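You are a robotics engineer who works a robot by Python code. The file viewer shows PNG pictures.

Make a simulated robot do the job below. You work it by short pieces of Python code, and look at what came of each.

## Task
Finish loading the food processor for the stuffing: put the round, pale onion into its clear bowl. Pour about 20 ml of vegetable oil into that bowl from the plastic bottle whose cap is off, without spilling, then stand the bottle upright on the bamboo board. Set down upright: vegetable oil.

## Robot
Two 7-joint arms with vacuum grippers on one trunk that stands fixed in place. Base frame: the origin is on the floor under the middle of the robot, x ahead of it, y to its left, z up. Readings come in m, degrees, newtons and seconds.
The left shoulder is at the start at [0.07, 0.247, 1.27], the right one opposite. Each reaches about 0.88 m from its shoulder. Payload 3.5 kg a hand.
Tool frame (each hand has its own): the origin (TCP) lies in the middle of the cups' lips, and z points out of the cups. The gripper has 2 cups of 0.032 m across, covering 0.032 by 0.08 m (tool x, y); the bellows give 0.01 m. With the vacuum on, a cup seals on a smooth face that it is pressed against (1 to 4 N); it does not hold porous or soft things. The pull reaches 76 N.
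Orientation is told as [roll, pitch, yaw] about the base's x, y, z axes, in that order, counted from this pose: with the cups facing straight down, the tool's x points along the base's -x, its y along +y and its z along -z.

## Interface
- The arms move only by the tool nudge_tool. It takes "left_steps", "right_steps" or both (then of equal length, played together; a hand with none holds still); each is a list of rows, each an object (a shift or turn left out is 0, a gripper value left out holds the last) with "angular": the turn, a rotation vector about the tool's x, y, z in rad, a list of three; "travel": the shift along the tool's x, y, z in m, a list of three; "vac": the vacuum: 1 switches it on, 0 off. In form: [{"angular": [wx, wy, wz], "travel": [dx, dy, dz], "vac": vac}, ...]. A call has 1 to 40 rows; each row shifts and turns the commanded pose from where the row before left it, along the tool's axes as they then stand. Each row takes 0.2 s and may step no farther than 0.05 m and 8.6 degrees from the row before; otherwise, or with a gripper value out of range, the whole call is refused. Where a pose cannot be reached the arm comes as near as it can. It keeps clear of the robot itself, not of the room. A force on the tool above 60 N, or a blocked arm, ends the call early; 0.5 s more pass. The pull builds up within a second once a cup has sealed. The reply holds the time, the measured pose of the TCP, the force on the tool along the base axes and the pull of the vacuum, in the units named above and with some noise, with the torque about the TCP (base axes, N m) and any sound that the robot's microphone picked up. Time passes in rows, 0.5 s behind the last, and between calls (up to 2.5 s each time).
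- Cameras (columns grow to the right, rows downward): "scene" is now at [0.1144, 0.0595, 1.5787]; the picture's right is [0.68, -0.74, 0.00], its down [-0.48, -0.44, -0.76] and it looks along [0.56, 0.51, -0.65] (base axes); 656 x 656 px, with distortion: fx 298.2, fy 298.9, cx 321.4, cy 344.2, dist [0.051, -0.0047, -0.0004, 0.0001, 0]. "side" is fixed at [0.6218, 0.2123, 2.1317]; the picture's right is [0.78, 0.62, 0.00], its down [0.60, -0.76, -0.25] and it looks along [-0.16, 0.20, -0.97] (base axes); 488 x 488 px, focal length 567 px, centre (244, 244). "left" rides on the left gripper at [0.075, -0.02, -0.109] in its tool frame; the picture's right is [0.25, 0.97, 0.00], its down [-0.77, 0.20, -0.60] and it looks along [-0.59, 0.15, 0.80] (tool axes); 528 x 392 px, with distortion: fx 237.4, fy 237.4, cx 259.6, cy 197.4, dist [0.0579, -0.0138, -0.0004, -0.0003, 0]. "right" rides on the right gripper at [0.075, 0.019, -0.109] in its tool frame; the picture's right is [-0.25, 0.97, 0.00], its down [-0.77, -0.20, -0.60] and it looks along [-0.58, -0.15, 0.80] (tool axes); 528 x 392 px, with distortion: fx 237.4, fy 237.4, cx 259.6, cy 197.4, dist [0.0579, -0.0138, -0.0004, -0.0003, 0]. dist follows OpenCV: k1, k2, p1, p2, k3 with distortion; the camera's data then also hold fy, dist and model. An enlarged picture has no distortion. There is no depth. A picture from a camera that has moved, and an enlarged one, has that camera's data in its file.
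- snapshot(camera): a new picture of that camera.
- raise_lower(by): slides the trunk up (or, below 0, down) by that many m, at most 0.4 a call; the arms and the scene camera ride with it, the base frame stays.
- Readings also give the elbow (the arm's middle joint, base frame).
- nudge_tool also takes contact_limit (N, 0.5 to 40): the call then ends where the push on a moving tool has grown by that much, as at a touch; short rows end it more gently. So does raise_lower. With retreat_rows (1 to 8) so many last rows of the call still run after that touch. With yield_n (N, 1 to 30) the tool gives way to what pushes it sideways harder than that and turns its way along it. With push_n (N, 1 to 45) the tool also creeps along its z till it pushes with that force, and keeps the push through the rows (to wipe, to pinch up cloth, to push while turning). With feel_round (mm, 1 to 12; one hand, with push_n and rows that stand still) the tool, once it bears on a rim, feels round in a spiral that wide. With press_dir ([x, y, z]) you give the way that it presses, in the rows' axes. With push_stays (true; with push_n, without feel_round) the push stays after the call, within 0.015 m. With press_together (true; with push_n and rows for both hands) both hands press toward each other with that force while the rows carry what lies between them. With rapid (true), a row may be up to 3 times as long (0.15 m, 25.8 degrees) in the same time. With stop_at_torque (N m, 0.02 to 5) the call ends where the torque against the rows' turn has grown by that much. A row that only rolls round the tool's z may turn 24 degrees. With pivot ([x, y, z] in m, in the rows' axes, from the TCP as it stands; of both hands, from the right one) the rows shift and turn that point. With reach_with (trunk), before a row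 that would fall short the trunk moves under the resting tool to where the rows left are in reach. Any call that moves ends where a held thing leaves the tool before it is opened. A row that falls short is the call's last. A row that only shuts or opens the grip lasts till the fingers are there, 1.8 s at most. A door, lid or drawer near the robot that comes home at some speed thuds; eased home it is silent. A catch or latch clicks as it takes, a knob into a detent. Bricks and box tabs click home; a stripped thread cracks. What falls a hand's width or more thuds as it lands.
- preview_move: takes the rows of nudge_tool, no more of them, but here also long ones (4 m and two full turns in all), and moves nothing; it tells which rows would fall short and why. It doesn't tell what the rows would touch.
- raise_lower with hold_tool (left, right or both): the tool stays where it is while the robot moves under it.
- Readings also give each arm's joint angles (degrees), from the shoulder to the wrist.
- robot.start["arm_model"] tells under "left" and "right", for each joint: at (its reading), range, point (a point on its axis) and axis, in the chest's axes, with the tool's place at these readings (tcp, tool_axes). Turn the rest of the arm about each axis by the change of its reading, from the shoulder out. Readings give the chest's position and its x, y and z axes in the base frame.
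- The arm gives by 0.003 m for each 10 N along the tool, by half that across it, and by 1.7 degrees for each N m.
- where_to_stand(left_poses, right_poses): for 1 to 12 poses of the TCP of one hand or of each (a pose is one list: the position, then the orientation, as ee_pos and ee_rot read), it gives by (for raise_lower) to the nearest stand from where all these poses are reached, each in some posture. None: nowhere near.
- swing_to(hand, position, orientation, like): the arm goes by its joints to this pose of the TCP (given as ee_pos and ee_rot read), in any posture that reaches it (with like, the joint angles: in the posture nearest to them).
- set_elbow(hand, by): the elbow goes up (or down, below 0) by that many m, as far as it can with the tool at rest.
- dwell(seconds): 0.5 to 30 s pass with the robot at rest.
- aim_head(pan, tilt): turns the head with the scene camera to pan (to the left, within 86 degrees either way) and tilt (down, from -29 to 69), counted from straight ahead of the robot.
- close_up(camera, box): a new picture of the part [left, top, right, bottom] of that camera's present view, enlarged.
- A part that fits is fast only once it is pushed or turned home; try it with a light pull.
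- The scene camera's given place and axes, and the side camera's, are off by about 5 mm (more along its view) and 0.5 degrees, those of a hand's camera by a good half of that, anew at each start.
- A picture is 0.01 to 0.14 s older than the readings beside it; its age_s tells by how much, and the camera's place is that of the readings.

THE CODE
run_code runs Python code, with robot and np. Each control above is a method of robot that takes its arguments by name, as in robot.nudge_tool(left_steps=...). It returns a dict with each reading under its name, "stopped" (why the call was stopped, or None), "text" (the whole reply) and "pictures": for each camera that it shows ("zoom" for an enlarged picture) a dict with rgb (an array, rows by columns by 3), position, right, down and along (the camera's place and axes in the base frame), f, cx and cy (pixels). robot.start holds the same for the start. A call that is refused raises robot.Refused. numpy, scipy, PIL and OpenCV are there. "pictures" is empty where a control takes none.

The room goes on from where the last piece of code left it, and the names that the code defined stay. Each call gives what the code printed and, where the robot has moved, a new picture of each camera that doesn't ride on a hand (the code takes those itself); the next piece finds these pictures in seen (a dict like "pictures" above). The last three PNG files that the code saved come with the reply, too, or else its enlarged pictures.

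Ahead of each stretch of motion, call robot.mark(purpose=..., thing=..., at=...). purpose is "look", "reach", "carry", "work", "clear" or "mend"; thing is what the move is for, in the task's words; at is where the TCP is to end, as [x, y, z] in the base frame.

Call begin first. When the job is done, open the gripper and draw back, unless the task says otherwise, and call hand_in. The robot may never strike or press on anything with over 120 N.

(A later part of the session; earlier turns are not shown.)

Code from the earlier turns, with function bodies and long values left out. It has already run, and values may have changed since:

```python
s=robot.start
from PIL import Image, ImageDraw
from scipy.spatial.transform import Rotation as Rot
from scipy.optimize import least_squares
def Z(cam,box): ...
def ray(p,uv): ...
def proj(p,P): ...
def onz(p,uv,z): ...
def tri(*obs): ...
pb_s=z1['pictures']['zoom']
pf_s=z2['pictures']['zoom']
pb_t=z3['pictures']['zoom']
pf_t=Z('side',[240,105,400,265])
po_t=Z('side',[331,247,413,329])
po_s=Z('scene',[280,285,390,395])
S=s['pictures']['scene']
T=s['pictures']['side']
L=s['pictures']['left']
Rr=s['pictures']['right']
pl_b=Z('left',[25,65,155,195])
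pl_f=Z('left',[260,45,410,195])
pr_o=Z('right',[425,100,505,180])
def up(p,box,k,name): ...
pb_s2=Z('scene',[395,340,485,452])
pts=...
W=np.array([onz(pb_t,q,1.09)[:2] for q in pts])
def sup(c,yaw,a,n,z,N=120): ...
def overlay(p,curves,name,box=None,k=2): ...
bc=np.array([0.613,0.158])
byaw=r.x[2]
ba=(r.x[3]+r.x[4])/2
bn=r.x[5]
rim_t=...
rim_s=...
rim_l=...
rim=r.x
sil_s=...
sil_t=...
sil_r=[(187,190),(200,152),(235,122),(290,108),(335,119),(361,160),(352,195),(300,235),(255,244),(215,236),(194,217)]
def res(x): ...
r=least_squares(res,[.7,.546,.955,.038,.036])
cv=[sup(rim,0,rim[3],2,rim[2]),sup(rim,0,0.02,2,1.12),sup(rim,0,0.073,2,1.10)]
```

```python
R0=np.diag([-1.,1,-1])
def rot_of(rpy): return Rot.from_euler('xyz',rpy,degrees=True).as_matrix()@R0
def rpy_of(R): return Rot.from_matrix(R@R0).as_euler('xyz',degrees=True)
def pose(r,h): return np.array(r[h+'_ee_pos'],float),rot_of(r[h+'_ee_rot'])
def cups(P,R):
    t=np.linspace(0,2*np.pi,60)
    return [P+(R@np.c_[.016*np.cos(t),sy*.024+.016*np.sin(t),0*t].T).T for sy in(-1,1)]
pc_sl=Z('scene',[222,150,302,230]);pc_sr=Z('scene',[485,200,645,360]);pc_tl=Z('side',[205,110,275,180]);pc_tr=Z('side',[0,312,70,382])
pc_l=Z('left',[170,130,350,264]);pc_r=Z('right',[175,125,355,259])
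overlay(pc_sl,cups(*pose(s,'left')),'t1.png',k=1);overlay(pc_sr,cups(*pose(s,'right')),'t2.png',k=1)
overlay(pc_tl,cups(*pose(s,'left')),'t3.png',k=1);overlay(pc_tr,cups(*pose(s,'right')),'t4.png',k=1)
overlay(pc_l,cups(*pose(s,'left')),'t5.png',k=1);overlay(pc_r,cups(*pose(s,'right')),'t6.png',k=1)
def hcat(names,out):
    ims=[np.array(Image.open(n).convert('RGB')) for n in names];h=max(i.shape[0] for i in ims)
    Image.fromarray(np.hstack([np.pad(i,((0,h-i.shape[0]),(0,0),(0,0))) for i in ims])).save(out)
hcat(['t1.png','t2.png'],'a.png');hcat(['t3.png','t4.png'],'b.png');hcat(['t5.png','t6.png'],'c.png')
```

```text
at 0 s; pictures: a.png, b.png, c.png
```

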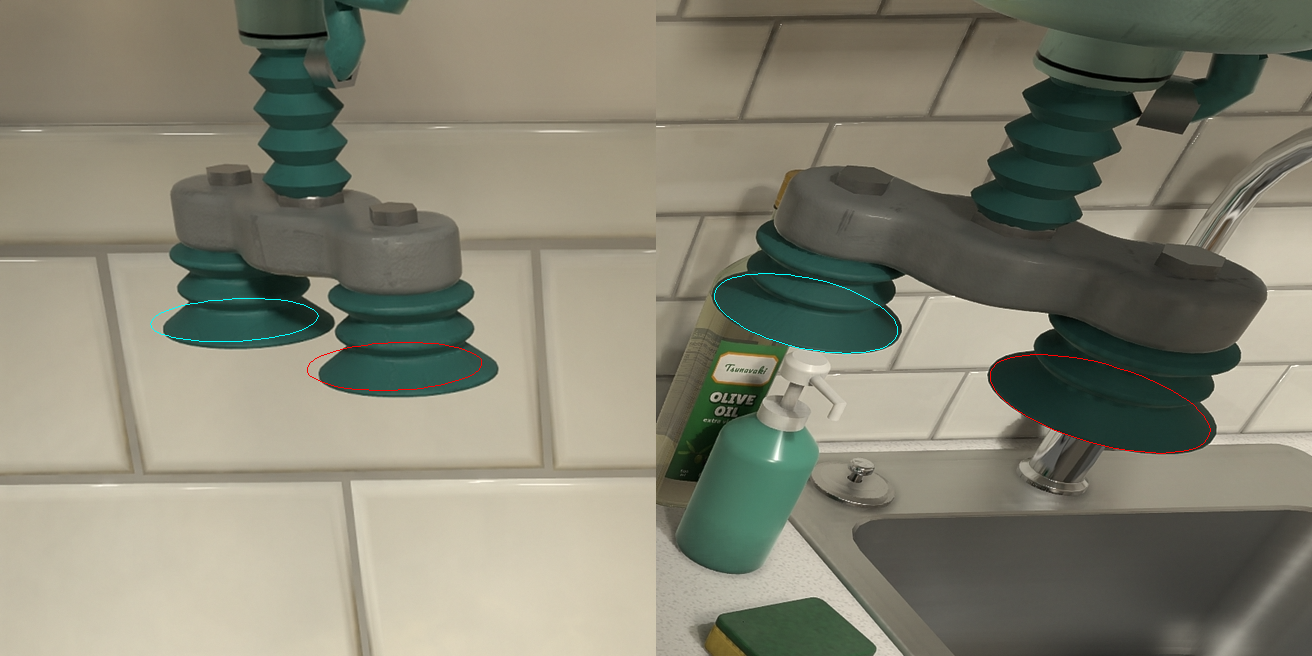

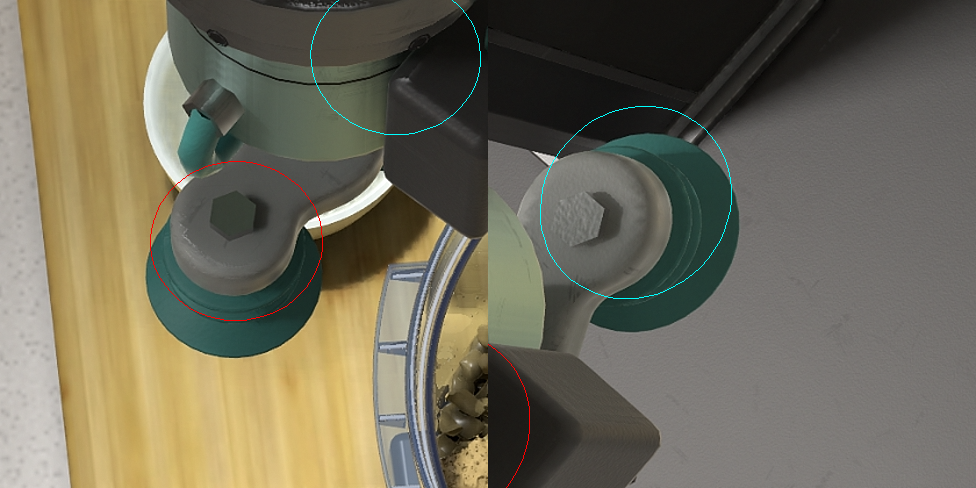

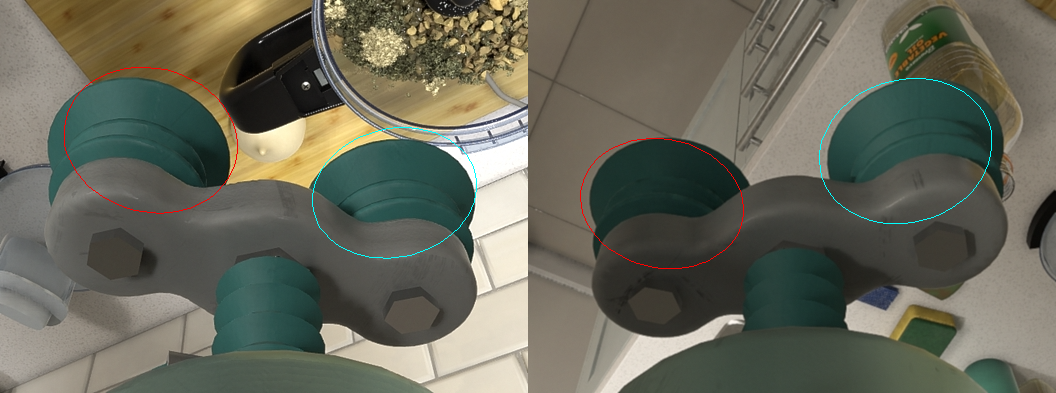

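```python
PL,RL=pose(s,'left');PR,RR=pose(s,'right')
cL=[PL+RL@[0,sy*.024,0] for sy in(-1,1)];cR=[PR+RR@[0,sy*.024,0] for sy in(-1,1)]
for p,n in [(S,'scene'),(pb_s,'scene'),(pb_s2,'scene'),(pf_s,'scene'),(po_s,'scene'),(pc_sl,'scene'),(pc_sr,'scene'),(T,'side'),(pb_t,'side'),(pf_t,'side'),(po_t,'side'),(pc_tl,'side'),(pc_tr,'side'),(L,'left'),(pl_b,'left'),(pl_f,'left'),(pc_l,'left'),(Rr,'right'),(pr_o,'right'),(pc_r,'right')]: p['cam']=n
names=['scene','side','left','right']
def corr(p,x):
    # x: translation and rotation in the camera's own axes
    A=np.c_[p['right'],p['down'],p['along']];U,_,V=np.linalg.svd(A);A=U@V
    q=dict(p);q['position']=p['position']+A@x[:3];B=A@Rot.from_rotvec(x[3:]).as_matrix()
    q['right'],q['down'],q['along']=B.T;return q
known=[(pc_sl,(249,326),cL[1]),(pc_sl,(409,371),cL[0]),(pc_sr,proj(pc_sr,cR[0])[0]+[1,0],cR[0]),(pc_sr,proj(pc_sr,cR[1])[0]+[1,0],cR[1]),
(pc_tl,(233,275),cL[0]),(pc_tr,(154,233),cR[1]),(pc_l,proj(pc_l,cL[0])[0]+[-11,11],cL[0]),(pc_l,proj(pc_l,cL[1])[0]+[-4,11],cL[1]),(pc_r,proj(pc_r,cR[0])[0]+[7,0],cR[0]),(pc_r,proj(pc_r,cR[1])[0]+[9,0],cR[1])]
tracks={'tip':[(po_s,(328.3,252)),(po_t,(753-488,231)),(pr_o,(322,220)),(pl_f,(66,357))],
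'mouth':[(pb_s,(421,110)),(pb_t,(235.5,269)),(pl_b,(142,248))],
'hub':[(pf_s,(237,220)),(pf_t,(224,199)),(pl_f,(247,213))],
'spout':[(pf_s,(46,192)),(pf_t,(197,13)),(pl_f,(439,128))],
'screw':[(pf_s,(412,195)),(pf_t,(250,360)),(pl_f,(105,297.5))],
'bcorner':[(pb_s,(75,470)),(pb_t,(326,50)),(pl_b,(452,105))],
'bfar':[(po_s,(525,230)),(T,(433.5,347))],
'cap':[(po_s,(606,187)),(T,(459.5,372.5))]}
def angres(p,uv,X):
    o,d=ray(p,uv);v=X-o;e=v-d*(v@d);return e,np.linalg.norm(v)
def res(x):
    C={n:x[6*i:6*i+6] for i,n in enumerate(names)};o=[]
    for n in names:
        k=1 if n in('scene','side') else .55
        o+=list(C[n][:3]/(np.array([.003,.003,.005])*k))+list(C[n][3:]/np.radians(.33*k))
    for p,uv,X in known:
        e,D=angres(corr(p,C[p['cam']]),uv,X);o+=list(e/.0006)
    for t,ob in tracks.items():
        ob2=[(corr(p,C[p['cam']]),uv) for p,uv in ob];X,_=tri(*ob2)
        for p,uv in ob2:
            e,D=angres(p,uv,X);o+=list(e/(D*1.3/p['f']+.0003))
    return o
r=least_squares(res,np.zeros(24),x_scale=.003);CAL={n:r.x[6*i:6*i+6] for i,n in enumerate(names)}
for n in names:print(n,CAL[n][:3]*1000,np.degrees(CAL[n][3:]))
print(r.cost)
def K(p,cam=None): return corr(p,CAL[cam or p['cam']])
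for t,ob in tracks.items(): print(t,tri(*[(K(p),uv) for p,uv in ob]))
def ZC(cam,box):
    p=Z(cam,box);p['cam']=cam;return K(p)
def SN(cam):
    p=robot.snapshot(camera=cam)['pictures'][cam];p['cam']=cam;return K(p)
def res(x):
    o=[];sc=np.array([x[3],x[3],x[4]])
    for p,P in((po_s,sil_s),(po_t,sil_t),(pr_o,sil_r)):
        for q in P:
            a,d=ray(K(p),q);a=(a-x[:3])/sc;d=d/sc;d/=np.linalg.norm(d);o.append((np.linalg.norm(a-d*(a@d))-1)*.038)
    return o
r=least_squares(res,[.7,.546,.955,.038,.036]);print('onion',r.x,np.round(np.array(r.fun)*1000,1));on=r.x
def res(x):
    o=[]
    for p,P in((pf_t,rim_t),(pf_s,rim_s),(pl_f,rim_l)):
        o+=[np.linalg.norm(onz(K(p),q,x[2])[:2]-x[:2])-x[3] for q in P]
    return o
r=least_squares(res,[.473,.609,1.16,.075]);print('rim',r.x,np.abs(r.fun).max());rim=r.x
W=np.array([onz(K(pb_t),q,1.08)[:2] for q in pts])
def res(x):
    c=np.cos(x[2]);sn=np.sin(x[2]);d=W-x[:2];u=d@[c,sn];v=d@[-sn,c]
    return ((abs(u/x[3])**x[5]+abs(v/x[4])**x[5])**(1/x[5])-1)*0.04
r=least_squares(res,[0.613,0.158,np.radians(32),.04,.04,4]);print('bottle',r.x,np.degrees(r.x[2]))
```

```text
scene [ 0.1685  1.83   -0.8795] [ 0.2763 -0.1788 -0.2007]
side [-0.7515 -4.0612 -4.0096] [0.1024 0.1042 0.1068]
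left [ 1.3094 -1.5898  1.9693] [0.2406 0.0208 0.045 ]
right [-1.4186  0.0919  0.2411] [ 0.0609  0.0026 -0.0627]
7.221032432280505
tip (array([0.7003, 0.5444, 1.0019]), [0.0002, 0.0004, 0.0003, 0.0005])
mouth (array([0.6102, 0.1606, 1.1815]), [0.0002, 0.0003, 0.0004])
hub (array([0.4713, 0.613 , 1.1368]), [0.0007, 0.0003, 0.0006])
spout (array([0.3886, 0.6909, 1.1626]), [0.0007, 0.0004, 0.0006])
screw (array([0.5477, 0.5335, 1.155 ]), [0.0005, 0.0004, 0.0008])
bcorner (array([0.582 , 0.2397, 0.9206]), [0.0004, 0.0005, 0.0006])
bfar (array([0.8764, 0.5347, 0.9263]), [0.0001, 0.0001])
cap (array([0.9479, 0.5242, 0.9269]), [0.0004, 0.0004])
onion [0.6985 0.5494 0.9555 0.037  0.0334] [ 0.6  0.5  1.2  1.6 -0.1 -0.8 -0.7 -0.1 -0.  -0.6 -0.9 -0.7 -0.5  0.1 -0.   0.7  0.6  0.6  0.1 -0.3 -0.7  0.1  0.4  0.3  1.   1.   0.3 -0.8 -1.1 -1.  -0.7
 -1.5 -0.8  0.7  1.1]
rim [0.4703 0.6124 1.1546 0.0875] 0.0052958327978367
bottle [0.6111 0.1607 0.5709 0.0408 0.0404 3.3841] 32.71079369418507
at 0 s; pictures: none, as the robot has not moved
```

```python
AM=s['arm_model'];CH=np.array(s['chest position'])
def fk(h,q,ch=None,full=False):
    m=AM[h];ch=CH if ch is None else ch;R=np.eye(3);t=np.zeros(3);P=[];A=[]
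    for i in range(7):
        p=np.array(m['point'][i]);a=np.array(m['axis'][i]);a=a/np.linalg.norm(a)
        P.append(R@p+t+ch);A.append(R@a)
        th=np.radians(q[i]-m['at'][i]);Kx=np.array([[0,-a[2],a[1]],[a[2],0,-a[0]],[-a[1],a[0],0]]);Ri=np.eye(3)+np.sin(th)*Kx+(1-np.cos(th))*Kx@Kx
        t=t+R@(p-Ri@p);R=R@Ri
    tcp=R@np.array(m['tcp'])+t+ch;Rt=R@np.array(m['tool_axes']).T
    return (tcp,Rt,np.array(P),np.array(A)) if full else (tcp,Rt)
def ik(h,P,R,q0,ch=None,it=60,mid=0.0):
    rg=np.array(AM[h]['range']);q=np.array(q0,float)
    for k in range(it):
        t,Rt,Pj,A=fk(h,q,ch,True);e=np.r_[P-t,.3*Rot.from_matrix(R@Rt.T).as_rotvec()]
        if np.linalg.norm(e)<1e-4 and (mid==0 or k>it*.7):break
        J=np.r_[np.cross(A,t-Pj).T,.3*A.T];free=np.ones(7,bool)
        for _ in range(3):
            Jf=J*free;Ji=Jf.T@np.linalg.inv(Jf@Jf.T+1e-4*np.eye(6));dq=np.degrees(Ji@e)
            if mid and k<it*.7:
                u=(q-rg.mean(1))/(rg[:,1]-rg[:,0])*2;dq+=(np.diag(free*1.)-Ji@Jf)@(-mid*u**3*20)
            bad=((q<=rg[:,0]+1.01)&(dq<0))|((q>=rg[:,1]-1.01)&(dq>0))
            if not (bad&free).any():break
            free&=~bad
        dq*=min(1,15/(np.abs(dq).max()+1e-9));q=np.clip(q+dq,rg[:,0]+1,rg[:,1]-1)
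    t,Rt=fk(h,q,ch);return q,np.linalg.norm(np.r_[P-t,.3*Rot.from_matrix(R@Rt.T).as_rotvec()])
def sols(h,P,R,ch=None,n=25,mid=1.):
    rg=np.array(AM[h]['range']);rs=np.random.RandomState(0);out=[]
    for i in range(n):
        q,e=ik(h,P,R,rs.uniform(rg[:,0],rg[:,1]),ch,120,mid)
        if e<1e-3 and not any(np.abs(q-o).max()<12 for o in out):out.append(q)
    return out
def azv(a): a=np.radians(a);return np.array([np.cos(a),np.sin(a),0])
UP=np.array([0,0,1.])
def Rv(ax,deg): return Rot.from_rotvec(np.array(ax)/np.linalg.norm(ax)*np.radians(deg)).as_matrix()
qL=np.array(s['left_joint angles']);qR=np.array(s['right_joint angles'])
BC=np.array([0.6107,0.1606,0]);BYAW=32.7;BOWL=np.array([0.471,0.613,0])
for h in('right','left'):
  for sy in(1,-1):
    z=azv(BYAW);y=sy*UP;Rg=np.c_[np.cross(y,z),y,z];Pg=BC-.04*z+UP*1.0
    print(h,'y up' if sy>0 else 'y down')
    for q in sols(h,Pg,Rg):print('  grasp',q.round(0),fk(h,q,None,True)[2][[3,4,5]].round(2).tolist())
    for az,psi in((10,0),(20,0),(10,30),(0,30)):
        z2=azv(az);Rp=Rv(z2,-80)@Rv(UP,az-BYAW)@Rg;a=Rp[:,1]*sy;Rp=Rv(a,psi)@Rp
        M=BOWL-.045*azv(az+90)+UP*1.21;Pp=M-.18*a-.04*Rp[:,2]
        for q in sols(h,Pp,Rp,n=12):print('  pour',az,psi,Pp.round(3),q.round(0),fk(h,q,None,True)[2][[3,4,5]].round(2).tolist())
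```

```text
right y up
  grasp [ 55.   8.  75.  89. -51.  37. -44.] [[0.36, -0.27, 1.06], [0.38, -0.03, 0.97], [0.42, 0.04, 1.0]]
right y down
  grasp [  98.  -22.   17.   90.  -41.   77. -144.] [[0.4, -0.1, 1.29], [0.44, -0.02, 1.04], [0.42, 0.04, 1.0]]
  grasp [ 40.   8.  96.  90. -40.  28. 122.] [[0.31, -0.26, 1.0], [0.37, -0.02, 0.97], [0.42, 0.04, 1.0]]
left y up
  grasp [ 16.  -7. 132.  92. -83.  10.  73.] [[0.19, 0.18, 0.94], [0.35, -0.01, 0.99], [0.42, 0.04, 1.0]]
  pour 20 0 [0.509 0.39  1.179] [127.  62.  37. 142.  53.  94. -22.] [[0.23, 0.56, 1.36], [0.33, 0.34, 1.25], [0.33, 0.33, 1.18]]
  pour 20 0 [0.509 0.39  1.179] [142.  29.  -2. 142.  11.  94. -20.] [[0.29, 0.42, 1.49], [0.33, 0.34, 1.25], [0.33, 0.33, 1.18]]
left y down
  grasp [  16.   -7.  132.   92.  -83.   10. -107.] [[0.19, 0.18, 0.94], [0.35, -0.01, 0.99], [0.42, 0.04, 1.0]]
  pour 20 0 [0.509 0.39  1.179] [ 19.  51. 140. 142. -83.  56. -23.] [[0.17, 0.51, 1.05], [0.29, 0.3, 1.12], [0.33, 0.33, 1.18]]
  pour 20 0 [0.509 0.39  1.179] [  16.  -22. -143.  142.   23.   56.  -19.] [[0.19, 0.13, 0.95], [0.29, 0.3, 1.11], [0.33, 0.33, 1.18]]
at 0 s; pictures: none, as the robot has not moved
```

```python
def Rgrasp(sy,az=BYAW):
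    z=azv(az);y=sy*UP;return np.c_[np.cross(y,z),y,z]
def pourpose(sy,az,psi,tilt=80,M=None):
    Rp=Rv(azv(az),-tilt)@Rgrasp(sy,az);a=Rp[:,1]*sy;Rp=Rv(a,psi)@Rp
    if M is None:M=BOWL-.045*azv(az+90)+UP*1.21
    return M-.18*a-.04*Rp[:,2],Rp
import time
t0=time.time()
for sy in(1,-1):
  for az,psi in((10,0),(20,0),(30,0),(20,20),(10,30)):
    Pp,Rp=pourpose(sy,az,psi);ss=sols('right',Pp,Rp,n=40,mid=0)
    print(sy,az,psi,Pp.round(3),'z',Rp[:,2].round(2))
    for q in ss:print('     ',q.round(0),fk('right',q,None,True)[2][[3,4,5]].round(2).tolist())
print(time.time()-t0)
```

```text
1 10 0 [0.47  0.387 1.179] z [ 0.98  0.17 -0.  ]
1 20 0 [0.509 0.39  1.179] z [ 0.94  0.34 -0.  ]
1 30 0 [0.547 0.401 1.179] z [0.87 0.5  0.  ]
1 20 20 [0.513 0.389 1.192] z [ 0.86  0.38 -0.34]
1 10 30 [0.476 0.385 1.198] z [ 0.84  0.24 -0.49]
-1 10 0 [0.47  0.387 1.179] z [ 0.98  0.17 -0.  ]
-1 20 0 [0.509 0.39  1.179] z [ 0.94  0.34 -0.  ]
-1 30 0 [0.547 0.401 1.179] z [0.87 0.5  0.  ]
-1 20 20 [0.513 0.389 1.192] z [ 0.86  0.38 -0.34]
-1 10 30 [0.476 0.385 1.198] z [ 0.84  0.24 -0.49]
12.354146718978882
at 0 s; pictures: none, as the robot has not moved
```

```python
def marg(q,h='left'):
    rg=np.array(AM[h]['range']);return np.minimum(q-rg[:,0],rg[:,1]-q).min()
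def show(P,R,ch=None,n=50):
    ss=sols('left',P,R,ch,n=n,mid=0)
    for q in sorted(ss,key=lambda q:q[2]):print('     ',q.round(0),round(marg(q)),fk('left',q,ch,True)[2][[3,4,5]].round(2).tolist())
for dz in(0,-.15):
  for az in(BYAW,BYAW-90):
    print('trunk',dz,'az',az)
    show(BC-.04*azv(az)+UP*1.0,Rgrasp(1,az),CH+UP*dz)
```

```text
trunk 0 az 32.7
      [ 16.  -7. 132.  92. -83.  10.  73.] 1 [[0.19, 0.18, 0.94], [0.35, -0.01, 0.99], [0.42, 0.04, 1.0]]
      [  8. -16. 146.  95. -68.   0.  68.] 1 [[0.14, 0.14, 0.94], [0.35, -0.01, 1.0], [0.42, 0.04, 1.0]]
trunk 0 az -57.3
      [ 80.  51.  46.  93. -49. -16. 171.] 1 [[0.31, 0.51, 1.21], [0.43, 0.41, 1.0], [0.49, 0.35, 1.0]]
      [ 52.  58.  93.  96. -18. -23. 156.] 16 [[0.24, 0.53, 1.14], [0.42, 0.4, 1.01], [0.49, 0.35, 1.0]]
      [ 41.  57. 110.  96.  -8. -24. 150.] 22 [[0.22, 0.53, 1.11], [0.42, 0.4, 1.02], [0.49, 0.35, 1.0]]
      [ 31.  53. 127.  96.   5. -24. 144.] 20 [[0.21, 0.52, 1.08], [0.43, 0.4, 1.02], [0.49, 0.35, 1.0]]
      [ 22.  47. 145.  96.  19. -23. 137.] 2 [[0.19, 0.5, 1.04], [0.43, 0.4, 1.02], [0.49, 0.35, 1.0]]
trunk -0.15 az 32.7
      [ 23. -17. 139. 110. -83.  13.  43.] 1 [[0.22, 0.13, 0.82], [0.36, -0.01, 0.99], [0.42, 0.04, 1.0]]
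trunk -0.15 az -57.3
      [ 119.   34.    2.  105.  -72.   -0. -171.] 1 [[0.34, 0.45, 1.24], [0.44, 0.42, 1.0], [0.49, 0.35, 1.0]]
      [ 81.  66.  78. 110. -15. -14. 169.] 3 [[0.24, 0.56, 1.09], [0.43, 0.41, 1.0], [0.49, 0.35, 1.0]]
      [ 68.  66.  96. 110.  -7. -15. 166.] 6 [[0.23, 0.56, 1.06], [0.43, 0.41, 1.0], [0.49, 0.35, 1.0]]
      [ 50.  64. 121. 110.   5. -15. 162.] 10 [[0.22, 0.56, 1.02], [0.43, 0.41, 1.01], [0.49, 0.35, 1.0]]
      [ 35.  57. 145. 110.  20. -14. 156.] 2 [[0.21, 0.54, 0.96], [0.43, 0.41, 1.01], [0.49, 0.35, 1.0]]
at 0 s; pictures: none, as the robot has not moved
```

```python
pw_s=ZC('scene',[100,0,320,220]);pw_t=ZC('side',[130,0,320,190])
t,Rt,Pj,A=fk('left',qL,None,True)
def circ(c,ax,r,N=60):
    ax=np.array(ax)/np.linalg.norm(ax);u=np.cross(ax,[.3,.5,.81]);u/=np.linalg.norm(u);v=np.cross(ax,u);t=np.linspace(0,2*np.pi,N)
    return c+r*(np.outer(np.cos(t),u)+np.outer(np.sin(t),v))
cv=[np.r_[Pj[3:],[t]],circ(Pj[5],A[5],.045),circ(Pj[4],A[4],.045),circ(t+UP*.07,UP,.03),circ(t+UP*.125,UP,.04),np.array([Pj[5]-.04*A[5],Pj[5]+.04*A[5]]),np.array([L['position']])]
overlay(pw_s,cv,'a.png',k=1);overlay(pw_t,cv,'b.png',k=2)
r=robot.preview_move(left_steps=[{'travel':[0,0,0.1]}]);print(r)
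```

```text
{'stopped': None, 'text': 'every row is in reach', 'every row is in reach': '', 'pictures': {}}
at 0 s; pictures: scene, side, a.png, b.png
```

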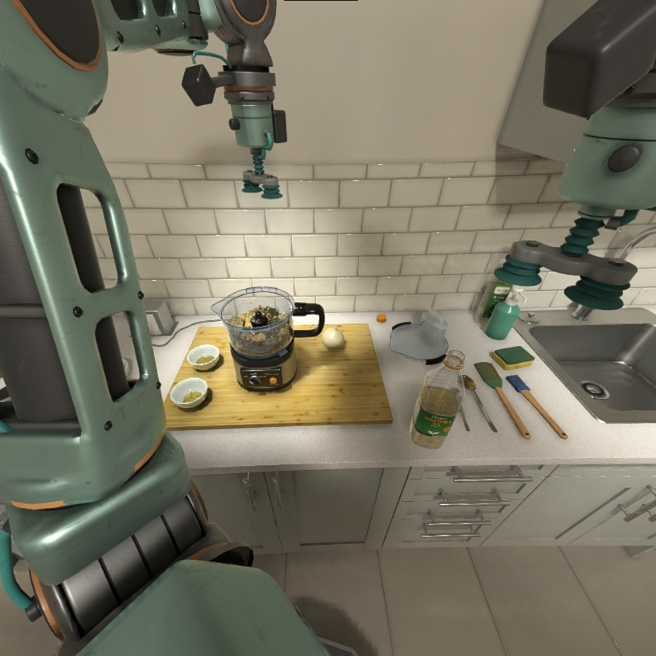

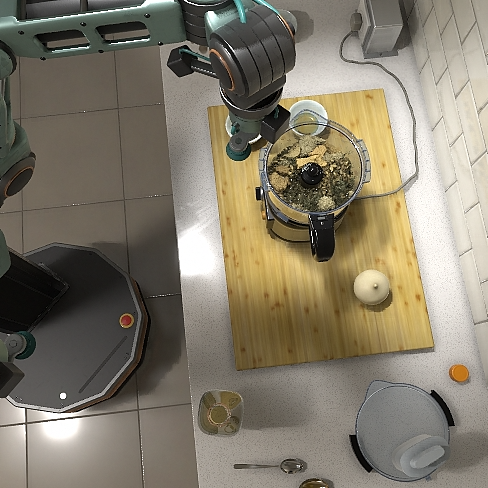

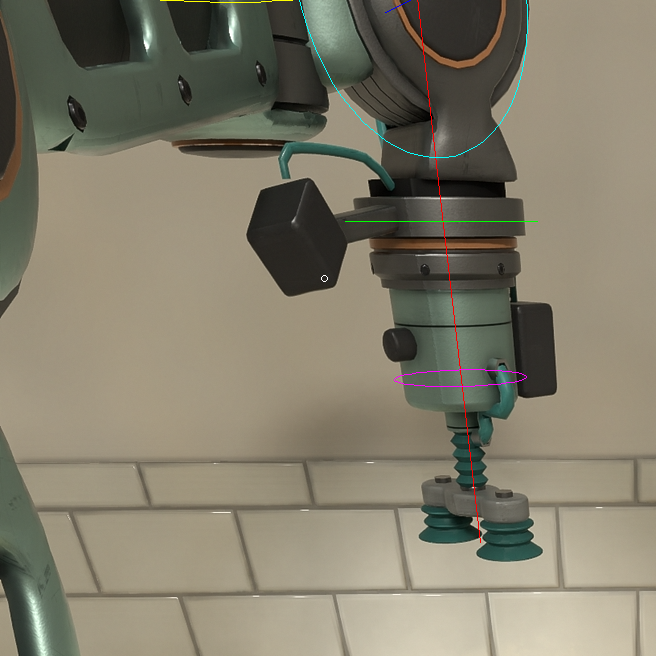

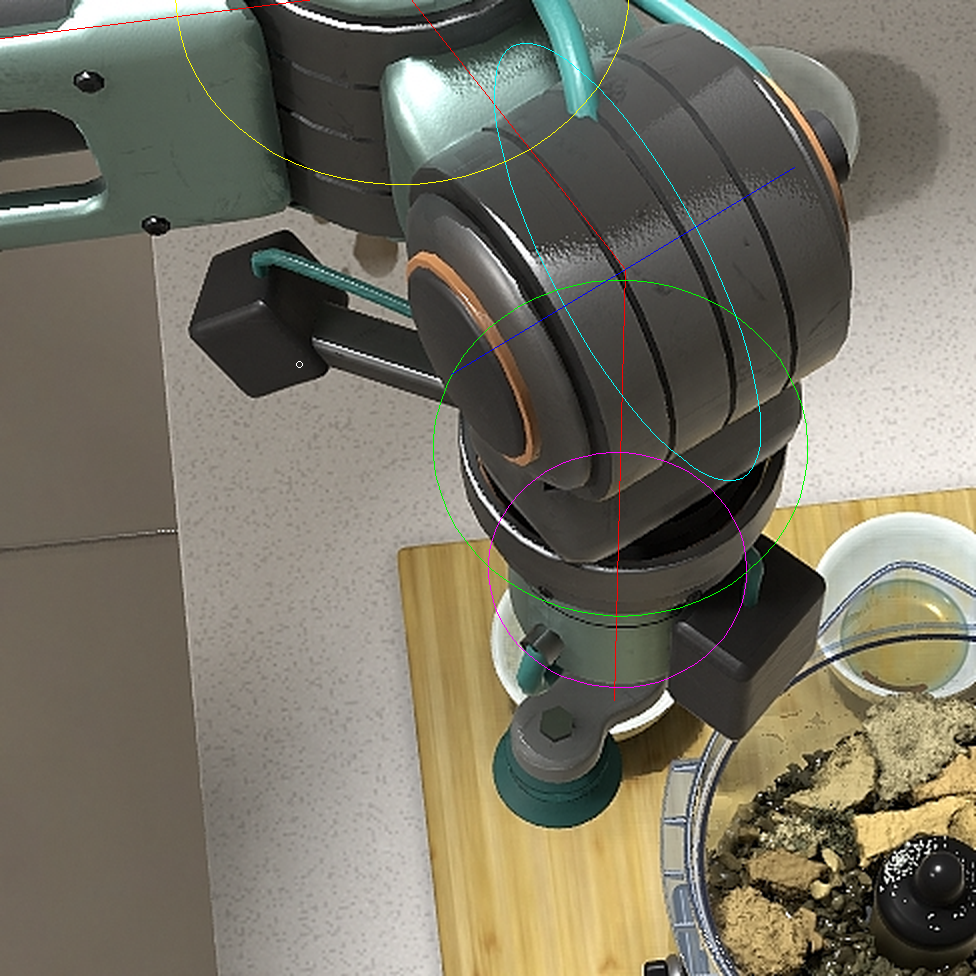

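```python
def spheres(h,q,ch=None):
    t,Rt,P,A=fk(h,q,ch,True);S_=[]
    for u in np.linspace(0.3,1,5):S_.append((*(P[1]+(P[3]-P[1])*u),.06))
    for u in np.linspace(0.2,1,6):S_.append((*(P[3]+(P[4]-P[3])*u),.05))
    S_.append((*((P[4]+P[5])/2),.045));S_.append((*P[5],.052))
    for loc,r in[((0,0,-.135),.04),((0,0,-.10),.034),((0,0,-.07),.03),((-.037,0,-.08),.027),((.085,-.022 if h=='left' else .022,-.122),.028),((0,.024,-.015),.018),((0,-.024,-.015),.018)]:
        S_.append((*(t+Rt@loc),r))
    return np.array(S_)
def sd_cyl(X,c,r,z0,z1):
    a=np.linalg.norm(X[:,:2]-c[:2],axis=1)-r;b=np.maximum(z0-X[:,2],X[:,2]-z1)
    return np.minimum(np.maximum(a,b),0)+np.hypot(np.maximum(a,0),np.maximum(b,0))
def sd_box(X,c,yaw,hs):
    d=np.abs((X-c)@Rv(UP,yaw))-hs;return np.minimum(d.max(1),0)+np.linalg.norm(np.maximum(d,0),axis=1)
SR=spheres('right',qR)
def clear(Sx,bottle=True,dz=0):
    X=Sx[:,:3];r=Sx[:,3];o={}
    o['proc']=sd_cyl(X,BOWL,.102,.92,1.165)
    o['handle']=sd_box(X,BOWL+azv(-46)*.14+UP*1.11,-46,np.array([.045,.021,.05]))
    o['panel']=sd_box(X,BOWL+azv(-136)*.10+UP*.98,-46,np.array([.055,.02,.04]))
    if bottle is not False:
        b=BC if bottle is True else bottle
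        o['bottle']=np.minimum(sd_cyl(X,b,.047,.9+b[2],1.12+b[2]),sd_cyl(X,b,.025,.9+b[2],1.182+b[2]))
    o['counter']=sd_box(X,azv(45)*.80+UP*.45,45,np.array([.323,2,.453]))
    o['board']=sd_box(X,azv(45)*.79+azv(135)*.07+UP*.91,45,np.array([.21,.315,.013]))
    o['wall']=1.08-X@azv(45)
    o['right']=(np.linalg.norm(X[:,None]-SR[None,:,:3]-UP*dz,axis=2)-SR[:,3]).min(1)
    return {k:round(float((v-r).min()),3) for k,v in o.items()}
OC=np.array([0.6988,0.549,0.9555]);OAX=np.array([0.7003,0.5444,1.002])-OC;OAX/=np.linalg.norm(OAX)
def onion_pose(beta,tau,roll,cup,dist=.035):
    z=azv(beta)*np.sin(np.radians(tau))-UP*np.cos(np.radians(tau));y=azv(beta+90);R=np.c_[np.cross(y,z),y,z]@Rv(UP,roll)
    return OC-z*dist-R[:,1]*cup*.024,R
for beta in(50,60,70,80,90):
  for tau in(42,50):
    for roll,cup in((0,1),(0,-1),(45,1)):
        P,R=onion_pose(beta,tau,roll,cup);q=qL.copy()
        for u in np.linspace(0,1,12):
            Ri=Rot.from_rotvec(Rot.from_matrix(R@RL.T).as_rotvec()*u).as_matrix()@RL
            q,e=ik('left',PL+(P-PL)*u,Ri,q)
        c=clear(spheres('left',q))
        print(beta,tau,roll,cup,'off axis',round(np.degrees(np.arccos(-R[:,2]@OAX))),q.round(0),round(e,4),{k:c[k] for k in('proc','handle','bottle','board')})
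```

```text
50 42 0 1 off axis 39 [100.  -7. -47.  72. -13.  -5.  62.] 0.0001 {'proc': 0.091, 'handle': 0.007, 'bottle': 0.115, 'board': 0.052}
50 42 0 -1 off axis 39 [102.  -6. -48.  79. -14.   2.  59.] 0.0001 {'proc': 0.045, 'handle': -0.036, 'bottle': 0.14, 'board': 0.052}
50 42 45 1 off axis 39 [ 95. -12. -57.  75. -20.  -0.  26.] 0.0001 {'proc': 0.073, 'handle': 0.005, 'bottle': 0.099, 'board': 0.029}
50 50 0 1 off axis 47 [ 97. -12. -48.  76.  -5.   2.  67.] 0.0001 {'proc': 0.097, 'handle': 0.015, 'bottle': 0.092, 'board': 0.04}
50 50 0 -1 off axis 47 [ 99. -10. -49.  83.  -6.   9.  64.] 0.0001 {'proc': 0.052, 'handle': -0.031, 'bottle': 0.117, 'board': 0.04}
50 50 45 1 off axis 47 [ 91. -16. -58.  78. -11.   5.  31.] 0.0001 {'proc': 0.075, 'handle': 0.012, 'bottle': 0.079, 'board': 0.021}
60 42 0 1 off axis 38 [ 98.  -7. -48.  66. -10. -15.  72.] 0.0 {'proc': 0.111, 'handle': 0.032, 'bottle': 0.102, 'board': 0.052}
60 42 0 -1 off axis 38 [100.  -8. -49.  76. -12.  -7.  70.] 0.0001 {'proc': 0.063, 'handle': -0.013, 'bottle': 0.121, 'board': 0.052}
60 42 45 1 off axis 38 [ 94. -12. -58.  69. -18. -11.  36.] 0.0001 {'proc': 0.102, 'handle': 0.029, 'bottle': 0.087, 'board': 0.029}
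60 50 0 1 off axis 46 [ 95. -12. -50.  69.  -3. -10.  75.] 0.0 {'proc': 0.11, 'handle': 0.038, 'bottle': 0.077, 'board': 0.04}
60 50 0 -1 off axis 46 [ 97. -12. -50.  79.  -4.  -2.  74.] 0.0001 {'proc': 0.062, 'handle': -0.008, 'bottle': 0.097, 'board': 0.04}
60 50 45 1 off axis 46 [ 90. -16. -60.  72. -10.  -8.  40.] 0.0001 {'proc': 0.105, 'handle': 0.035, 'bottle': 0.063, 'board': 0.021}
70 42 0 1 off axis 37 [ 96.  -6. -48.  57.  -9. -27.  80.] 0.0 {'proc': 0.116, 'handle': 0.051, 'bottle': 0.095, 'board': 0.052}
70 42 0 -1 off axis 37 [ 99.  -9. -49.  71. -10. -18.  79.] 0.0001 {'proc': 0.069, 'handle': 0.004, 'bottle': 0.107, 'board': 0.052}
70 42 45 1 off axis 37 [ 92. -10. -57.  60. -18. -24.  45.] 0.0 {'proc': 0.116, 'handle': 0.048, 'bottle': 0.082, 'board': 0.029}
70 50 0 1 off axis 45 [ 92. -10. -51.  60.  -2. -24.  83.] 0.0 {'proc': 0.117, 'handle': 0.055, 'bottle': 0.067, 'board': 0.04}
70 50 0 -1 off axis 45 [ 95. -13. -51.  73.  -3. -15.  83.] 0.0 {'proc': 0.069, 'handle': 0.013, 'bottle': 0.081, 'board': 0.04}
70 50 45 1 off axis 45 [ 88. -14. -60.  62. -11. -22.  47.] 0.0 {'proc': 0.117, 'handle': 0.056, 'bottle': 0.054, 'board': 0.021}
80 42 0 1 off axis 37 [ 93.  -2. -47.  46.  -7. -41.  88.] 0.0 {'proc': 0.122, 'handle': 0.064, 'bottle': 0.097, 'board': 0.052}
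80 42 0 -1 off axis 37 [ 97.  -8. -49.  64.  -9. -29.  88.] 0.0 {'proc': 0.076, 'handle': 0.02, 'bottle': 0.097, 'board': 0.052}
80 42 45 1 off axis 37 [ 91.  -6. -56.  49. -18. -37.  53.] 0.0 {'proc': 0.122, 'handle': 0.064, 'bottle': 0.085, 'board': 0.029}
80 50 0 1 off axis 45 [ 89.  -7. -51.  47.  -1. -39.  89.] 0.0 {'proc': 0.123, 'handle': 0.071, 'bottle': 0.065, 'board': 0.04}
80 50 0 -1 off axis 45 [ 93. -12. -52.  66.  -3. -28.  90.] 0.0 {'proc': 0.077, 'handle': 0.023, 'bottle': 0.07, 'board': 0.04}
80 50 45 1 off axis 45 [ 87. -10. -60.  50. -12. -37.  55.] 0.0 {'proc': 0.123, 'handle': 0.072, 'bottle': 0.054, 'board': 0.021}
90 42 0 1 off axis 36 [ 87.   4. -45.  27.  -5. -58.  94.] 0.0 {'proc': 0.128, 'handle': 0.06, 'bottle': 0.105, 'board': 0.052}
90 42 0 -1 off axis 36 [ 95.  -5. -48.  55.  -8. -42.  95.] 0.0 {'proc': 0.085, 'handle': 0.033, 'bottle': 0.094, 'board': 0.052}
90 42 45 1 off axis 36 [ 87.   1. -52.  32. -17. -54.  60.] 0.0001 {'proc': 0.128, 'handle': 0.067, 'bottle': 0.097, 'board': 0.029}
90 50 0 1 off axis 44 [ 84.   1. -51.  27.  -1. -58.  95.] 0.0 {'proc': 0.13, 'handle': 0.082, 'bottle': 0.077, 'board': 0.042}
90 50 0 -1 off axis 44 [ 91.  -9. -52.  55.  -3. -42.  97.] 0.0 {'proc': 0.087, 'handle': 0.034, 'bottle': 0.065, 'board': 0.04}
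90 50 45 1 off axis 44 [ 83.  -2. -57.  31. -12. -56.  61.] 0.0 {'proc': 0.13, 'handle': 0.087, 'bottle': 0.069, 'board': 0.021}
at 0 s; pictures: none, as the robot has not moved
```

```python
def los(Sx,o,X):
    d=X-o;Ln=np.linalg.norm(d);d=d/Ln;v=Sx[:,:3]-o;t=np.clip(v@d,0,Ln);return round(float((np.linalg.norm(v-np.outer(t,d),axis=1)-Sx[:,3]).min()),3)
def slerp(Ra,Rb,u): return Rot.from_rotvec(Rot.from_matrix(Rb@Ra.T).as_rotvec()*u).as_matrix()@Ra
GAZ=BYAW-90;Pg=BC-.04*azv(GAZ)+UP*1.001;Rg=Rgrasp(1,GAZ)
def Rpour(alpha,psi,tilt,sy=1):
    return Rv(azv(alpha+90),tilt)@Rgrasp(sy,alpha-90+psi)
MT=np.array([0,.1805,.04])
for alpha in(60,75,90,105,120,135):
  for psi in(0,45,90,135):
    q,e=ik('left',Pg,Rg,[52,58,93,96,-18,-23,156]);mm=99;em=0;trav=0
    M1=BOWL-.05*azv(alpha)+UP*1.21;R1=Rpour(alpha,psi,80);P1=M1-R1@MT
    for u in np.linspace(0,1,25):
        az=GAZ+(alpha-90+psi-GAZ)*u;R=Rv(azv(az+180-psi),80*np.clip((u-.2)/.8,0,1))@Rgrasp(1,az)
        P=Pg+(P1-Pg)*[u,u,min(1,u*2)];q2,e=ik('left',P,R,q);trav+=np.abs(q2-q).sum();q=q2;mm=min(mm,marg(q));em=max(em,e)
    Sx=spheres('left',q);X=M1-UP*.035
    print(alpha,psi,P1.round(2),q.round(0),'marg',round(mm),'err',round(em,3),'trav',round(trav),'scene',los(Sx,S['position'],X),'side',los(Sx,T['position'],X),'clr',min(clear(Sx,False).values()))
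```

```text
60 0 [0.32 0.44 1.18] [ -5.  81.  90. 143. -83. -20. 171.] marg 1 err 0.237 trav 789 scene 0.193 side 0.268 clr 0.048
60 45 [0.33 0.43 1.21] [ 29.  58. 146. 143. -83. 114. 127.] marg 1 err 0.231 trav 986 scene 0.014 side 0.149 clr 0.094
60 90 [0.35 0.41 1.22] [ 11.  74. 146. 143. -83. 114. 123.] marg 1 err 0.23 trav 1133 scene 0.044 side 0.12 clr 0.038
60 135 [0.38 0.4  1.21] [123.  72.   2. 143. -83. 114. 140.] marg 1 err 0.329 trav 1158 scene 0.097 side 0.149 clr 0.035
75 0 [0.37 0.4  1.18] [-19.  57. 146. 143. -61.  14. 171.] marg 1 err 0.179 trav 347 scene 0.167 side 0.206 clr 0.06
75 45 [0.38 0.4  1.21] [ 31.  59. 146. 143. -83. 114. 138.] marg 1 err 0.143 trav 1077 scene 0.003 side 0.135 clr 0.09
75 90 [0.41 0.39 1.22] [ 37.  73. 119. 143. -83. 114. 145.] marg 1 err 0.231 trav 1373 scene 0.047 side 0.134 clr 0.06
75 135 [0.44 0.38 1.21] [ 57. -22. 146. 143. -83. -90. -92.] marg 1 err 0.35 trav 873 scene 0.033 side 0.341 clr 0.058
90 0 [0.43 0.39 1.18] [  1.  53. 146. 143. -64.  40. 171.] marg 1 err 0.1 trav 355 scene 0.122 side 0.166 clr 0.082
90 45 [0.44 0.38 1.21] [ 39.  63. 137. 143. -83. 114. 153.] marg 1 err 0.085 trav 1222 scene -0.003 side 0.126 clr 0.087
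90 90 [0.47 0.38 1.22] [ 24.  57. 146. 135. -67. 114. 155.] marg 1 err 0.244 trav 749 scene 0.045 side 0.14 clr 0.069
90 135 [0.5  0.38 1.21] [ 57. -22. 146. 143. -83. -97. -84.] marg 1 err 0.415 trav 850 scene 0.05 side 0.345 clr 0.059
105 0 [0.49 0.38 1.18] [ 10.  55. 146. 143. -69.  54. 171.] marg 1 err 0.038 trav 805 scene 0.085 side 0.134 clr 0.092
105 45 [0.5  0.38 1.21] [ 38.  55. 146. 136. -61. 114. 171.] marg 1 err 0.054 trav 773 scene 0.009 side 0.122 clr 0.087
105 90 [0.53 0.39 1.22] [ 94.   9. 145.   3. -83. 114. 103.] marg 1 err 0.213 trav 947 scene 0.023 side 0.126 clr 0.066
105 135 [0.56 0.4  1.21] [  58.  -22.  146.  143.  -83. -103.  -76.] marg 1 err 0.488 trav 858 scene 0.067 side 0.351 clr 0.057
120 0 [0.55 0.4  1.18] [ 23.  36. 146. 130. -83.  52. 145.] marg 1 err 0.023 trav 422 scene 0.111 side 0.131 clr 0.043
120 45 [0.56 0.4  1.21] [ 47.  47. 146. 116. -57. 114. 171.] marg 1 err 0.061 trav 756 scene 0.046 side 0.107 clr 0.032
120 90 [0.59 0.41 1.22] [ 95.  10. 145.   3. -83. 114. 117.] marg 1 err 0.151 trav 923 scene 0.021 side 0.114 clr 0.058
120 135 [0.61 0.43 1.21] [ 90.  14. 146.   3. -40. 114. 146.] marg 1 err 0.217 trav 1174 scene 0.016 side 0.113 clr 0.018
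135 0 [0.6  0.42 1.18] [ 32.  29. 146. 110. -83.  45. 148.] marg 1 err 0.029 trav 451 scene 0.136 side 0.133 clr 0.012
135 45 [0.62 0.43 1.21] [ 64.  44. 128.  92. -68. 114. 171.] marg 1 err 0.067 trav 979 scene 0.029 side 0.101 clr 0.034
135 90 [0.64 0.45 1.22] [ 98.  13. 146.   3. -47. 114. 162.] marg 1 err 0.112 trav 926 scene -0.003 side 0.099 clr 0.076
135 135 [0.66 0.47 1.21] [ 92.  16. 146.   3. -31. 114. 171.] marg 1 err 0.234 trav 1101 scene 0.002 side 0.092 clr 0.026
at 0 s; pictures: none, as the robot has not moved
```

```python
mL=AM['left'];RG=np.array(mL['range']);AX=np.array(mL['axis']);AX/=np.linalg.norm(AX,axis=1)[:,None];PT=np.array(mL['point']);AT=np.array(mL['at'])
KX=[np.array([[0,-a[2],a[1]],[a[2],0,-a[0]],[-a[1],a[0],0]]) for a in AX]
U_,_,V_=np.linalg.svd(np.array(mL['tool_axes']).T);TA=U_@V_
def bfk(Q):
    n=len(Q);R=np.tile(np.eye(3),(n,1,1));t=np.zeros((n,3));P=np.zeros((n,7,3));A=np.zeros((n,7,3))
    for i in range(7):
        P[:,i]=R@PT[i]+t;A[:,i]=R@AX[i];th=np.radians(Q[:,i]-AT[i])[:,None,None]
        R=R@(np.eye(3)+np.sin(th)*KX[i]+(1-np.cos(th))*(KX[i]@KX[i]));t=P[:,i]-R@PT[i]
    return R@np.array(mL['tcp'])+t+CH,R@TA,P+CH,A
def bik(P,R,dz=0,n=200,it=50,seed=0):
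    Q=np.random.RandomState(seed).uniform(RG[:,0],RG[:,1],(n,7));P=P-UP*dz
    for k in range(it):
        t,Rt,Pj,A=bfk(Q);e=np.c_[P-t,.3*Rot.from_matrix(R@Rt.transpose(0,2,1)).as_rotvec()]
        J=np.concatenate([np.cross(A,t[:,None]-Pj),.3*A],2)
        dq=np.degrees((J@np.linalg.solve(J.transpose(0,2,1)@J+1e-4*np.eye(6),e[...,None]))[...,0])
        dq*=np.minimum(1,25/(np.abs(dq).max(1)+1e-9))[:,None];Q=Q+dq
    Q=(Q-RG.mean(1)+180)%360-180+RG.mean(1)
    m=np.minimum(Q-RG[:,0],RG[:,1]-Q)[:,:6].min(1);ok=(np.linalg.norm(e,axis=1)<1e-3)&(m>0)
    return Q[ok],m[ok]
def thin(Q,m,d=25):
    out=[]
    for i in np.argsort(-m):
        if not any(np.abs(Q[i,:6]-Q[j,:6]).max()<d for j in out):out.append(i)
    return out
t0=time.time()
for az in(GAZ,BYAW):
  for dz in(0.07,0,-.1,-.2,-.3,-.4,-.5):
    Q,m=bik(BC-.04*azv(az)+UP*1.001,Rgrasp(1,az),dz,400)
    print('az',az,'dz',dz)
    for i in thin(Q,m,35):print('    ',Q[i].round(0),round(m[i]),(bfk(Q[i:i+1])[2][0,3]+UP*dz).round(2),min(clear(spheres('left',Q[i],CH+UP*dz),False,dz).items(),key=lambda x:x[1]))
print(time.time()-t0)
for dz in(0,-.15,-.3,-.4):
  for alpha in(60,90,105,120,135):
    for psi in(0,45,90):
      R1=Rpour(alpha,psi,80);M1=BOWL-.05*azv(alpha)+UP*1.21;Q,m=bik(M1-R1@MT,R1,dz,150,40)
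      print(dz,alpha,psi,[(Q[i].round(0).astype(int).tolist(),round(m[i])) for i in thin(Q,m,60)[:2]])
```

```text
az -57.3 dz 0.07
     [ 47.  52.  90.  85. -24. -29. 155.] 57 [0.25 0.51 1.17] ('board', 0.026)
     [ 66.  47.  55.  81. -50. -21. 170.] 34 [0.3  0.49 1.22] ('board', 0.026)
     [ 28.  48. 126.  86.   4. -31. 138.] 21 [0.21 0.5  1.12] ('board', 0.026)
     [  78.   33.   20.   74.  -77.   -4. -175.] 7 [0.36 0.43 1.25] ('panel', 0.024)
az -57.3 dz 0
     [ 68.  56.  67.  95. -34. -20. 164.] 49 [0.27 0.53 1.18] ('panel', 0.024)
     [ 45.  57. 105.  96. -11. -24. 152.] 42 [0.23 0.53 1.12] ('board', 0.026)
     [ 86.  45.  32.  91. -60. -11. 176.] 24 [0.33 0.49 1.23] ('panel', 0.021)
     [ 24.  49. 141.  96.  16. -24. 138.] 6 [0.19 0.5  1.05] ('board', 0.026)
az -57.3 dz -0.1
     [ 99.  55.  38. 105. -43. -12. 175.] 39 [0.29 0.53 1.18] ('panel', 0.014)
     [ 76.  63.  75. 106. -21. -16. 166.] 38 [0.25 0.55 1.12] ('panel', 0.015)
     [ 52.  63. 110. 107.  -4. -17. 159.] 37 [0.22 0.55 1.06] ('panel', 0.017)
     [ 110.   32.    2.  100.  -78.    1. -173.] 6 [0.37 0.44 1.25] ('panel', 0.021)
     [ 29.  54. 146. 106.  20. -16. 149.] 1 [0.2  0.53 0.99] ('panel', 0.02)
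az -57.3 dz -0.2
     [ 125.   49.   18.  111.  -49.   -7. -173.] 33 [0.29 0.51 1.18] ('panel', 0.012)
     [105.  64.  55. 112. -22. -12. 178.] 32 [0.25 0.56 1.1 ] ('panel', 0.01)
     [ 61.  66. 115. 113.   5. -13. 169.] 31 [0.22 0.56 1.  ] ('panel', 0.012)
     [ -63.  121. -144.  112.  -34.  -10. -178.] 3 [0.26 0.54 1.14] ('panel', 0.011)
     [ 126.   23.  -11.  107.  -84.    6. -163.] 0 [0.35 0.39 1.24] ('panel', 0.023)
az -57.3 dz -0.3
     [ 138.   54.   24.  113.  -34.  -10. -164.] 31 [0.24 0.53 1.12] ('panel', 0.013)
     [ 75.  67. 116. 113.  14. -12. 180.] 31 [0.23 0.56 0.94] ('board', -0.037)
     [ 117.   66.   61.  114.  -10.  -12. -172.] 30 [0.23 0.56 1.03] ('panel', 0.011)
     [ 143.   29.   -6.  110.  -69.   -0. -154.] 15 [0.28 0.42 1.2 ] ('panel', 0.021)
     [ -55.  116. -131.  113.  -16.  -12. -170.] 11 [0.23 0.56 1.06] ('panel', 0.011)
az -57.3 dz -0.4
     [  95.   65.  109.  109.   20.  -14. -170.] 35 [0.25 0.56 0.9 ] ('counter', -0.07)
     [ 133.   63.   57.  110.   -5.  -15. -160.] 34 [0.22 0.55 0.98] ('counter', 0.0)
     [ -47.  117. -123.  110.   -6.  -15. -160.] 19 [0.22 0.55 0.99] ('counter', 0.001)
     [ 152.   49.   22.  109.  -31.  -13. -150.] 18 [0.21 0.51 1.07] ('panel', 0.019)
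     [ 155.   24.   -9.  105.  -68.   -2. -138.] 15 [0.24 0.4  1.15] ('panel', 0.025)
     [  72.   55.  147.  108.   42.  -10. -178.] 0 [0.29 0.53 0.83] ('counter', -0.136)
az -57.3 dz -0.5
     [ 113.   60.  103.  100.   25.  -19. -162.] 44 [0.26 0.54 0.86] ('counter', -0.106)
     [ 137.   59.   68.  101.    5.  -21. -153.] 33 [0.22 0.54 0.91] ('counter', -0.066)
     [ -38.  122. -121.  101.   -1.  -21. -150.] 25 [0.21 0.54 0.93] ('counter', -0.059)
     [ 156.   49.   32.  101.  -21.  -20. -141.] 14 [0.19 0.51 0.99] ('counter', -0.007)
     [ 161.   15.  -16.   94.  -75.   -2. -118.] 9 [0.21 0.35 1.08] ('panel', 0.024)
     [  92.   52.  139.   98.   48.  -14. -172.] 8 [0.31 0.52 0.8 ] ('counter', -0.162)
     [ -63.  120.  -82.  100.   22.  -20. -161.] 3 [0.25 0.54 0.87] ('counter', -0.098)
az 32.7 dz 0.07
     [ 11. -10. 139.  81. -75.   2.  84.] 8 [0.16 0.17 1.  ] ('counter', 0.056)
az 32.7 dz 0
     [ 13. -10. 139.  94. -76.   6.  71.] 8 [0.17 0.16 0.94] ('counter', 0.056)
az 32.7 dz -0.1
     [ 17. -16. 141. 106. -78.   9.  52.] 6 [0.19 0.13 0.85] ('counter', 0.056)
az 32.7 dz -0.2
az 32.7 dz -0.3
az 32.7 dz -0.4
     [160. -18.  39. 109.  79.  11. -45.] 5 [0.21 0.12 1.17] ('right', -0.007)
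az 32.7 dz -0.5
     [166. -11.  42.  99.  78.   8. -64.] 4 [0.18 0.16 1.1 ] ('right', -0.032)
0.8587484359741211
0 60 0 [([8, 124, 90, 137, -75, -28, -114], 7), ([-19, 27, -99, 137, 75, -28, -121], 7)]
0 60 45 []
0 60 90 [([165, -17, -46, 134, -23, -35, -56], 5)]
0 90 0 []
0 90 45 []
0 90 90 [([156, 33, 27, 109, 69, -37, -39], 14), ([158, -10, -27, 113, -13, -46, -12], 12)]
0 105 0 []
0 105 45 [([154, 49, 37, 133, 71, 17, -8], 11), ([160, -14, -27, 134, -13, 14, 0], 9)]
0 105 90 [([148, 23, 20, 93, 63, -45, -31], 21), ([151, -3, -21, 98, -5, -55, 2], 19)]
0 120 0 [([53, 62, 131, 132, 71, 99, -45], 12), ([133, 24, -9, 132, -54, 98, -73], 12)]
0 120 45 [([149, 32, 29, 118, 65, 11, 3], 19), ([152, -15, -21, 120, 2, 2, 21], 8)]
0 120 90 [([140, 14, 7, 75, 52, -60, -20], 30), ([140, 0, -26, 80, -14, -64, 22], 23)]
0 135 0 [([100, 59, 62, 118, 0, 102, -80], 13), ([122, -13, -6, 114, 72, 35, 70], 10)]
0 135 45 [([144, 16, 16, 100, 56, -3, 12], 26), ([-47, 146, -135, 95, 83, 11, 2], 1)]
0 135 90 [([126, 10, -32, 50, -49, -77, 66], 33), ([127, 10, -6, 52, 44, -76, -9], 33)]
-0.15 60 0 [([-9, 50, -90, 138, 76, -28, -90], 6), ([158, 130, 93, 139, 65, -28, -90], 5)]
-0.15 60 45 []
-0.15 60 90 []
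-0.15 90 0 []
-0.15 90 45 [([3, 123, -139, 130, 76, -10, -34], 8)]
-0.15 90 90 [([159, -16, -47, 94, -52, -67, 9], 7), ([165, 16, 16, 89, 77, -60, -62], 5)]
-0.15 105 0 []
-0.15 105 45 [([-15, 133, -132, 119, 81, -4, -21], 3), ([167, 45, 45, 119, 78, -4, -21], 3)]
-0.15 105 90 [([150, -6, -43, 74, -64, -74, 42], 17), ([155, 4, -1, 75, 60, -74, -47], 15)]
-0.15 120 0 [([156, 12, 13, 133, 73, 52, 38], 11), ([134, 59, 34, 134, -67, 96, -141], 10)]
-0.15 120 45 [([160, 32, 37, 104, 75, -6, -13], 9), ([166, -18, -26, 110, -4, -21, 15], 4)]
-0.15 120 90 [([144, 7, -27, 56, -48, -90, 52], 25), ([145, 1, -16, 60, 31, -88, -15], 24)]
-0.15 135 0 [([148, -6, 0, 116, 62, 32, 42], 17), ([84, 61, 107, 119, -2, 102, -114], 13)]
-0.15 135 45 [([153, 16, 21, 86, 67, -17, -6], 17), ([153, -17, -29, 93, 3, -32, 26], 6)]
-0.15 135 90 [([132, 10, -21, 34, 1, -101, 23], 14)]
-0.3 60 0 [([-31, 75, -70, 126, 65, -28, -75], 18), ([149, 105, 111, 126, 65, -28, -75], 18)]
-0.3 60 45 []
-0.3 60 90 []
-0.3 90 0 [([-31, 98, -81, 138, 78, 19, -46], 6), ([164, 82, 83, 138, 76, 19, -46], 6)]
-0.3 90 45 []
-0.3 90 90 [([160, -10, -29, 65, 47, -102, -71], 10), ([166, 10, -14, 61, -59, -108, 40], 4)]
-0.3 105 0 [([-6, 120, -127, 133, 75, 35, -25], 9), ([80, -15, -140, 134, 47, 112, 171], 3)]
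-0.3 105 45 []
-0.3 105 90 [([155, -1, -25, 51, 5, -105, -12], 10)]
-0.3 120 0 [([83, 53, 131, 123, -44, 105, -177], 10), ([-15, 140, -135, 120, 81, 40, -7], 3)]
-0.3 120 45 [([166, 19, 32, 77, 78, -24, -34], 4), ([169, -17, -33, 88, -12, -45, 14], 1)]
-0.3 120 90 []
-0.3 135 0 [([84, 49, 134, 109, 0, 103, -139], 12), ([161, 19, 26, 103, 74, 31, 4], 9)]
-0.3 135 45 [([154, 3, 7, 57, 69, -42, -27], 15), ([156, -14, -35, 71, 0, -55, 21], 9)]
-0.3 135 90 []
-0.4 60 0 [([39, 93, -133, 110, 73, -28, -75], 11), ([-28, 92, -63, 109, 78, -26, -76], 6)]
-0.4 60 45 []
-0.4 60 90 []
-0.4 90 0 [([11, 113, -125, 122, 66, 9, -49], 18), ([155, 70, 101, 121, 83, 14, -51], 1)]
-0.4 90 45 []
-0.4 90 90 []
-0.4 105 0 [([4, 130, -134, 117, 66, 22, -35], 13), ([162, 57, 79, 116, 84, 28, -38], 0)]
-0.4 105 45 []
-0.4 105 90 []
-0.4 120 0 [([-11, 141, -130, 105, 77, 31, -25], 6), ([102, 46, 124, 107, -59, 110, 162], 5)]
-0.4 120 45 [([160, -12, -56, 57, -55, -58, 45], 10), ([163, 1, 6, 50, 70, -54, -47], 7)]
-0.4 120 90 []
-0.4 135 0 [([98, 42, 132, 96, -9, 102, -156], 13), ([165, 20, 31, 89, 72, 24, -15], 5)]
-0.4 135 45 [([147, 1, -45, 25, -48, -83, 59], 23), ([141, -4, -33, 22, 51, -85, -28], 19)]
-0.4 135 90 []
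at 0 s; pictures: none, as the robot has not moved
```

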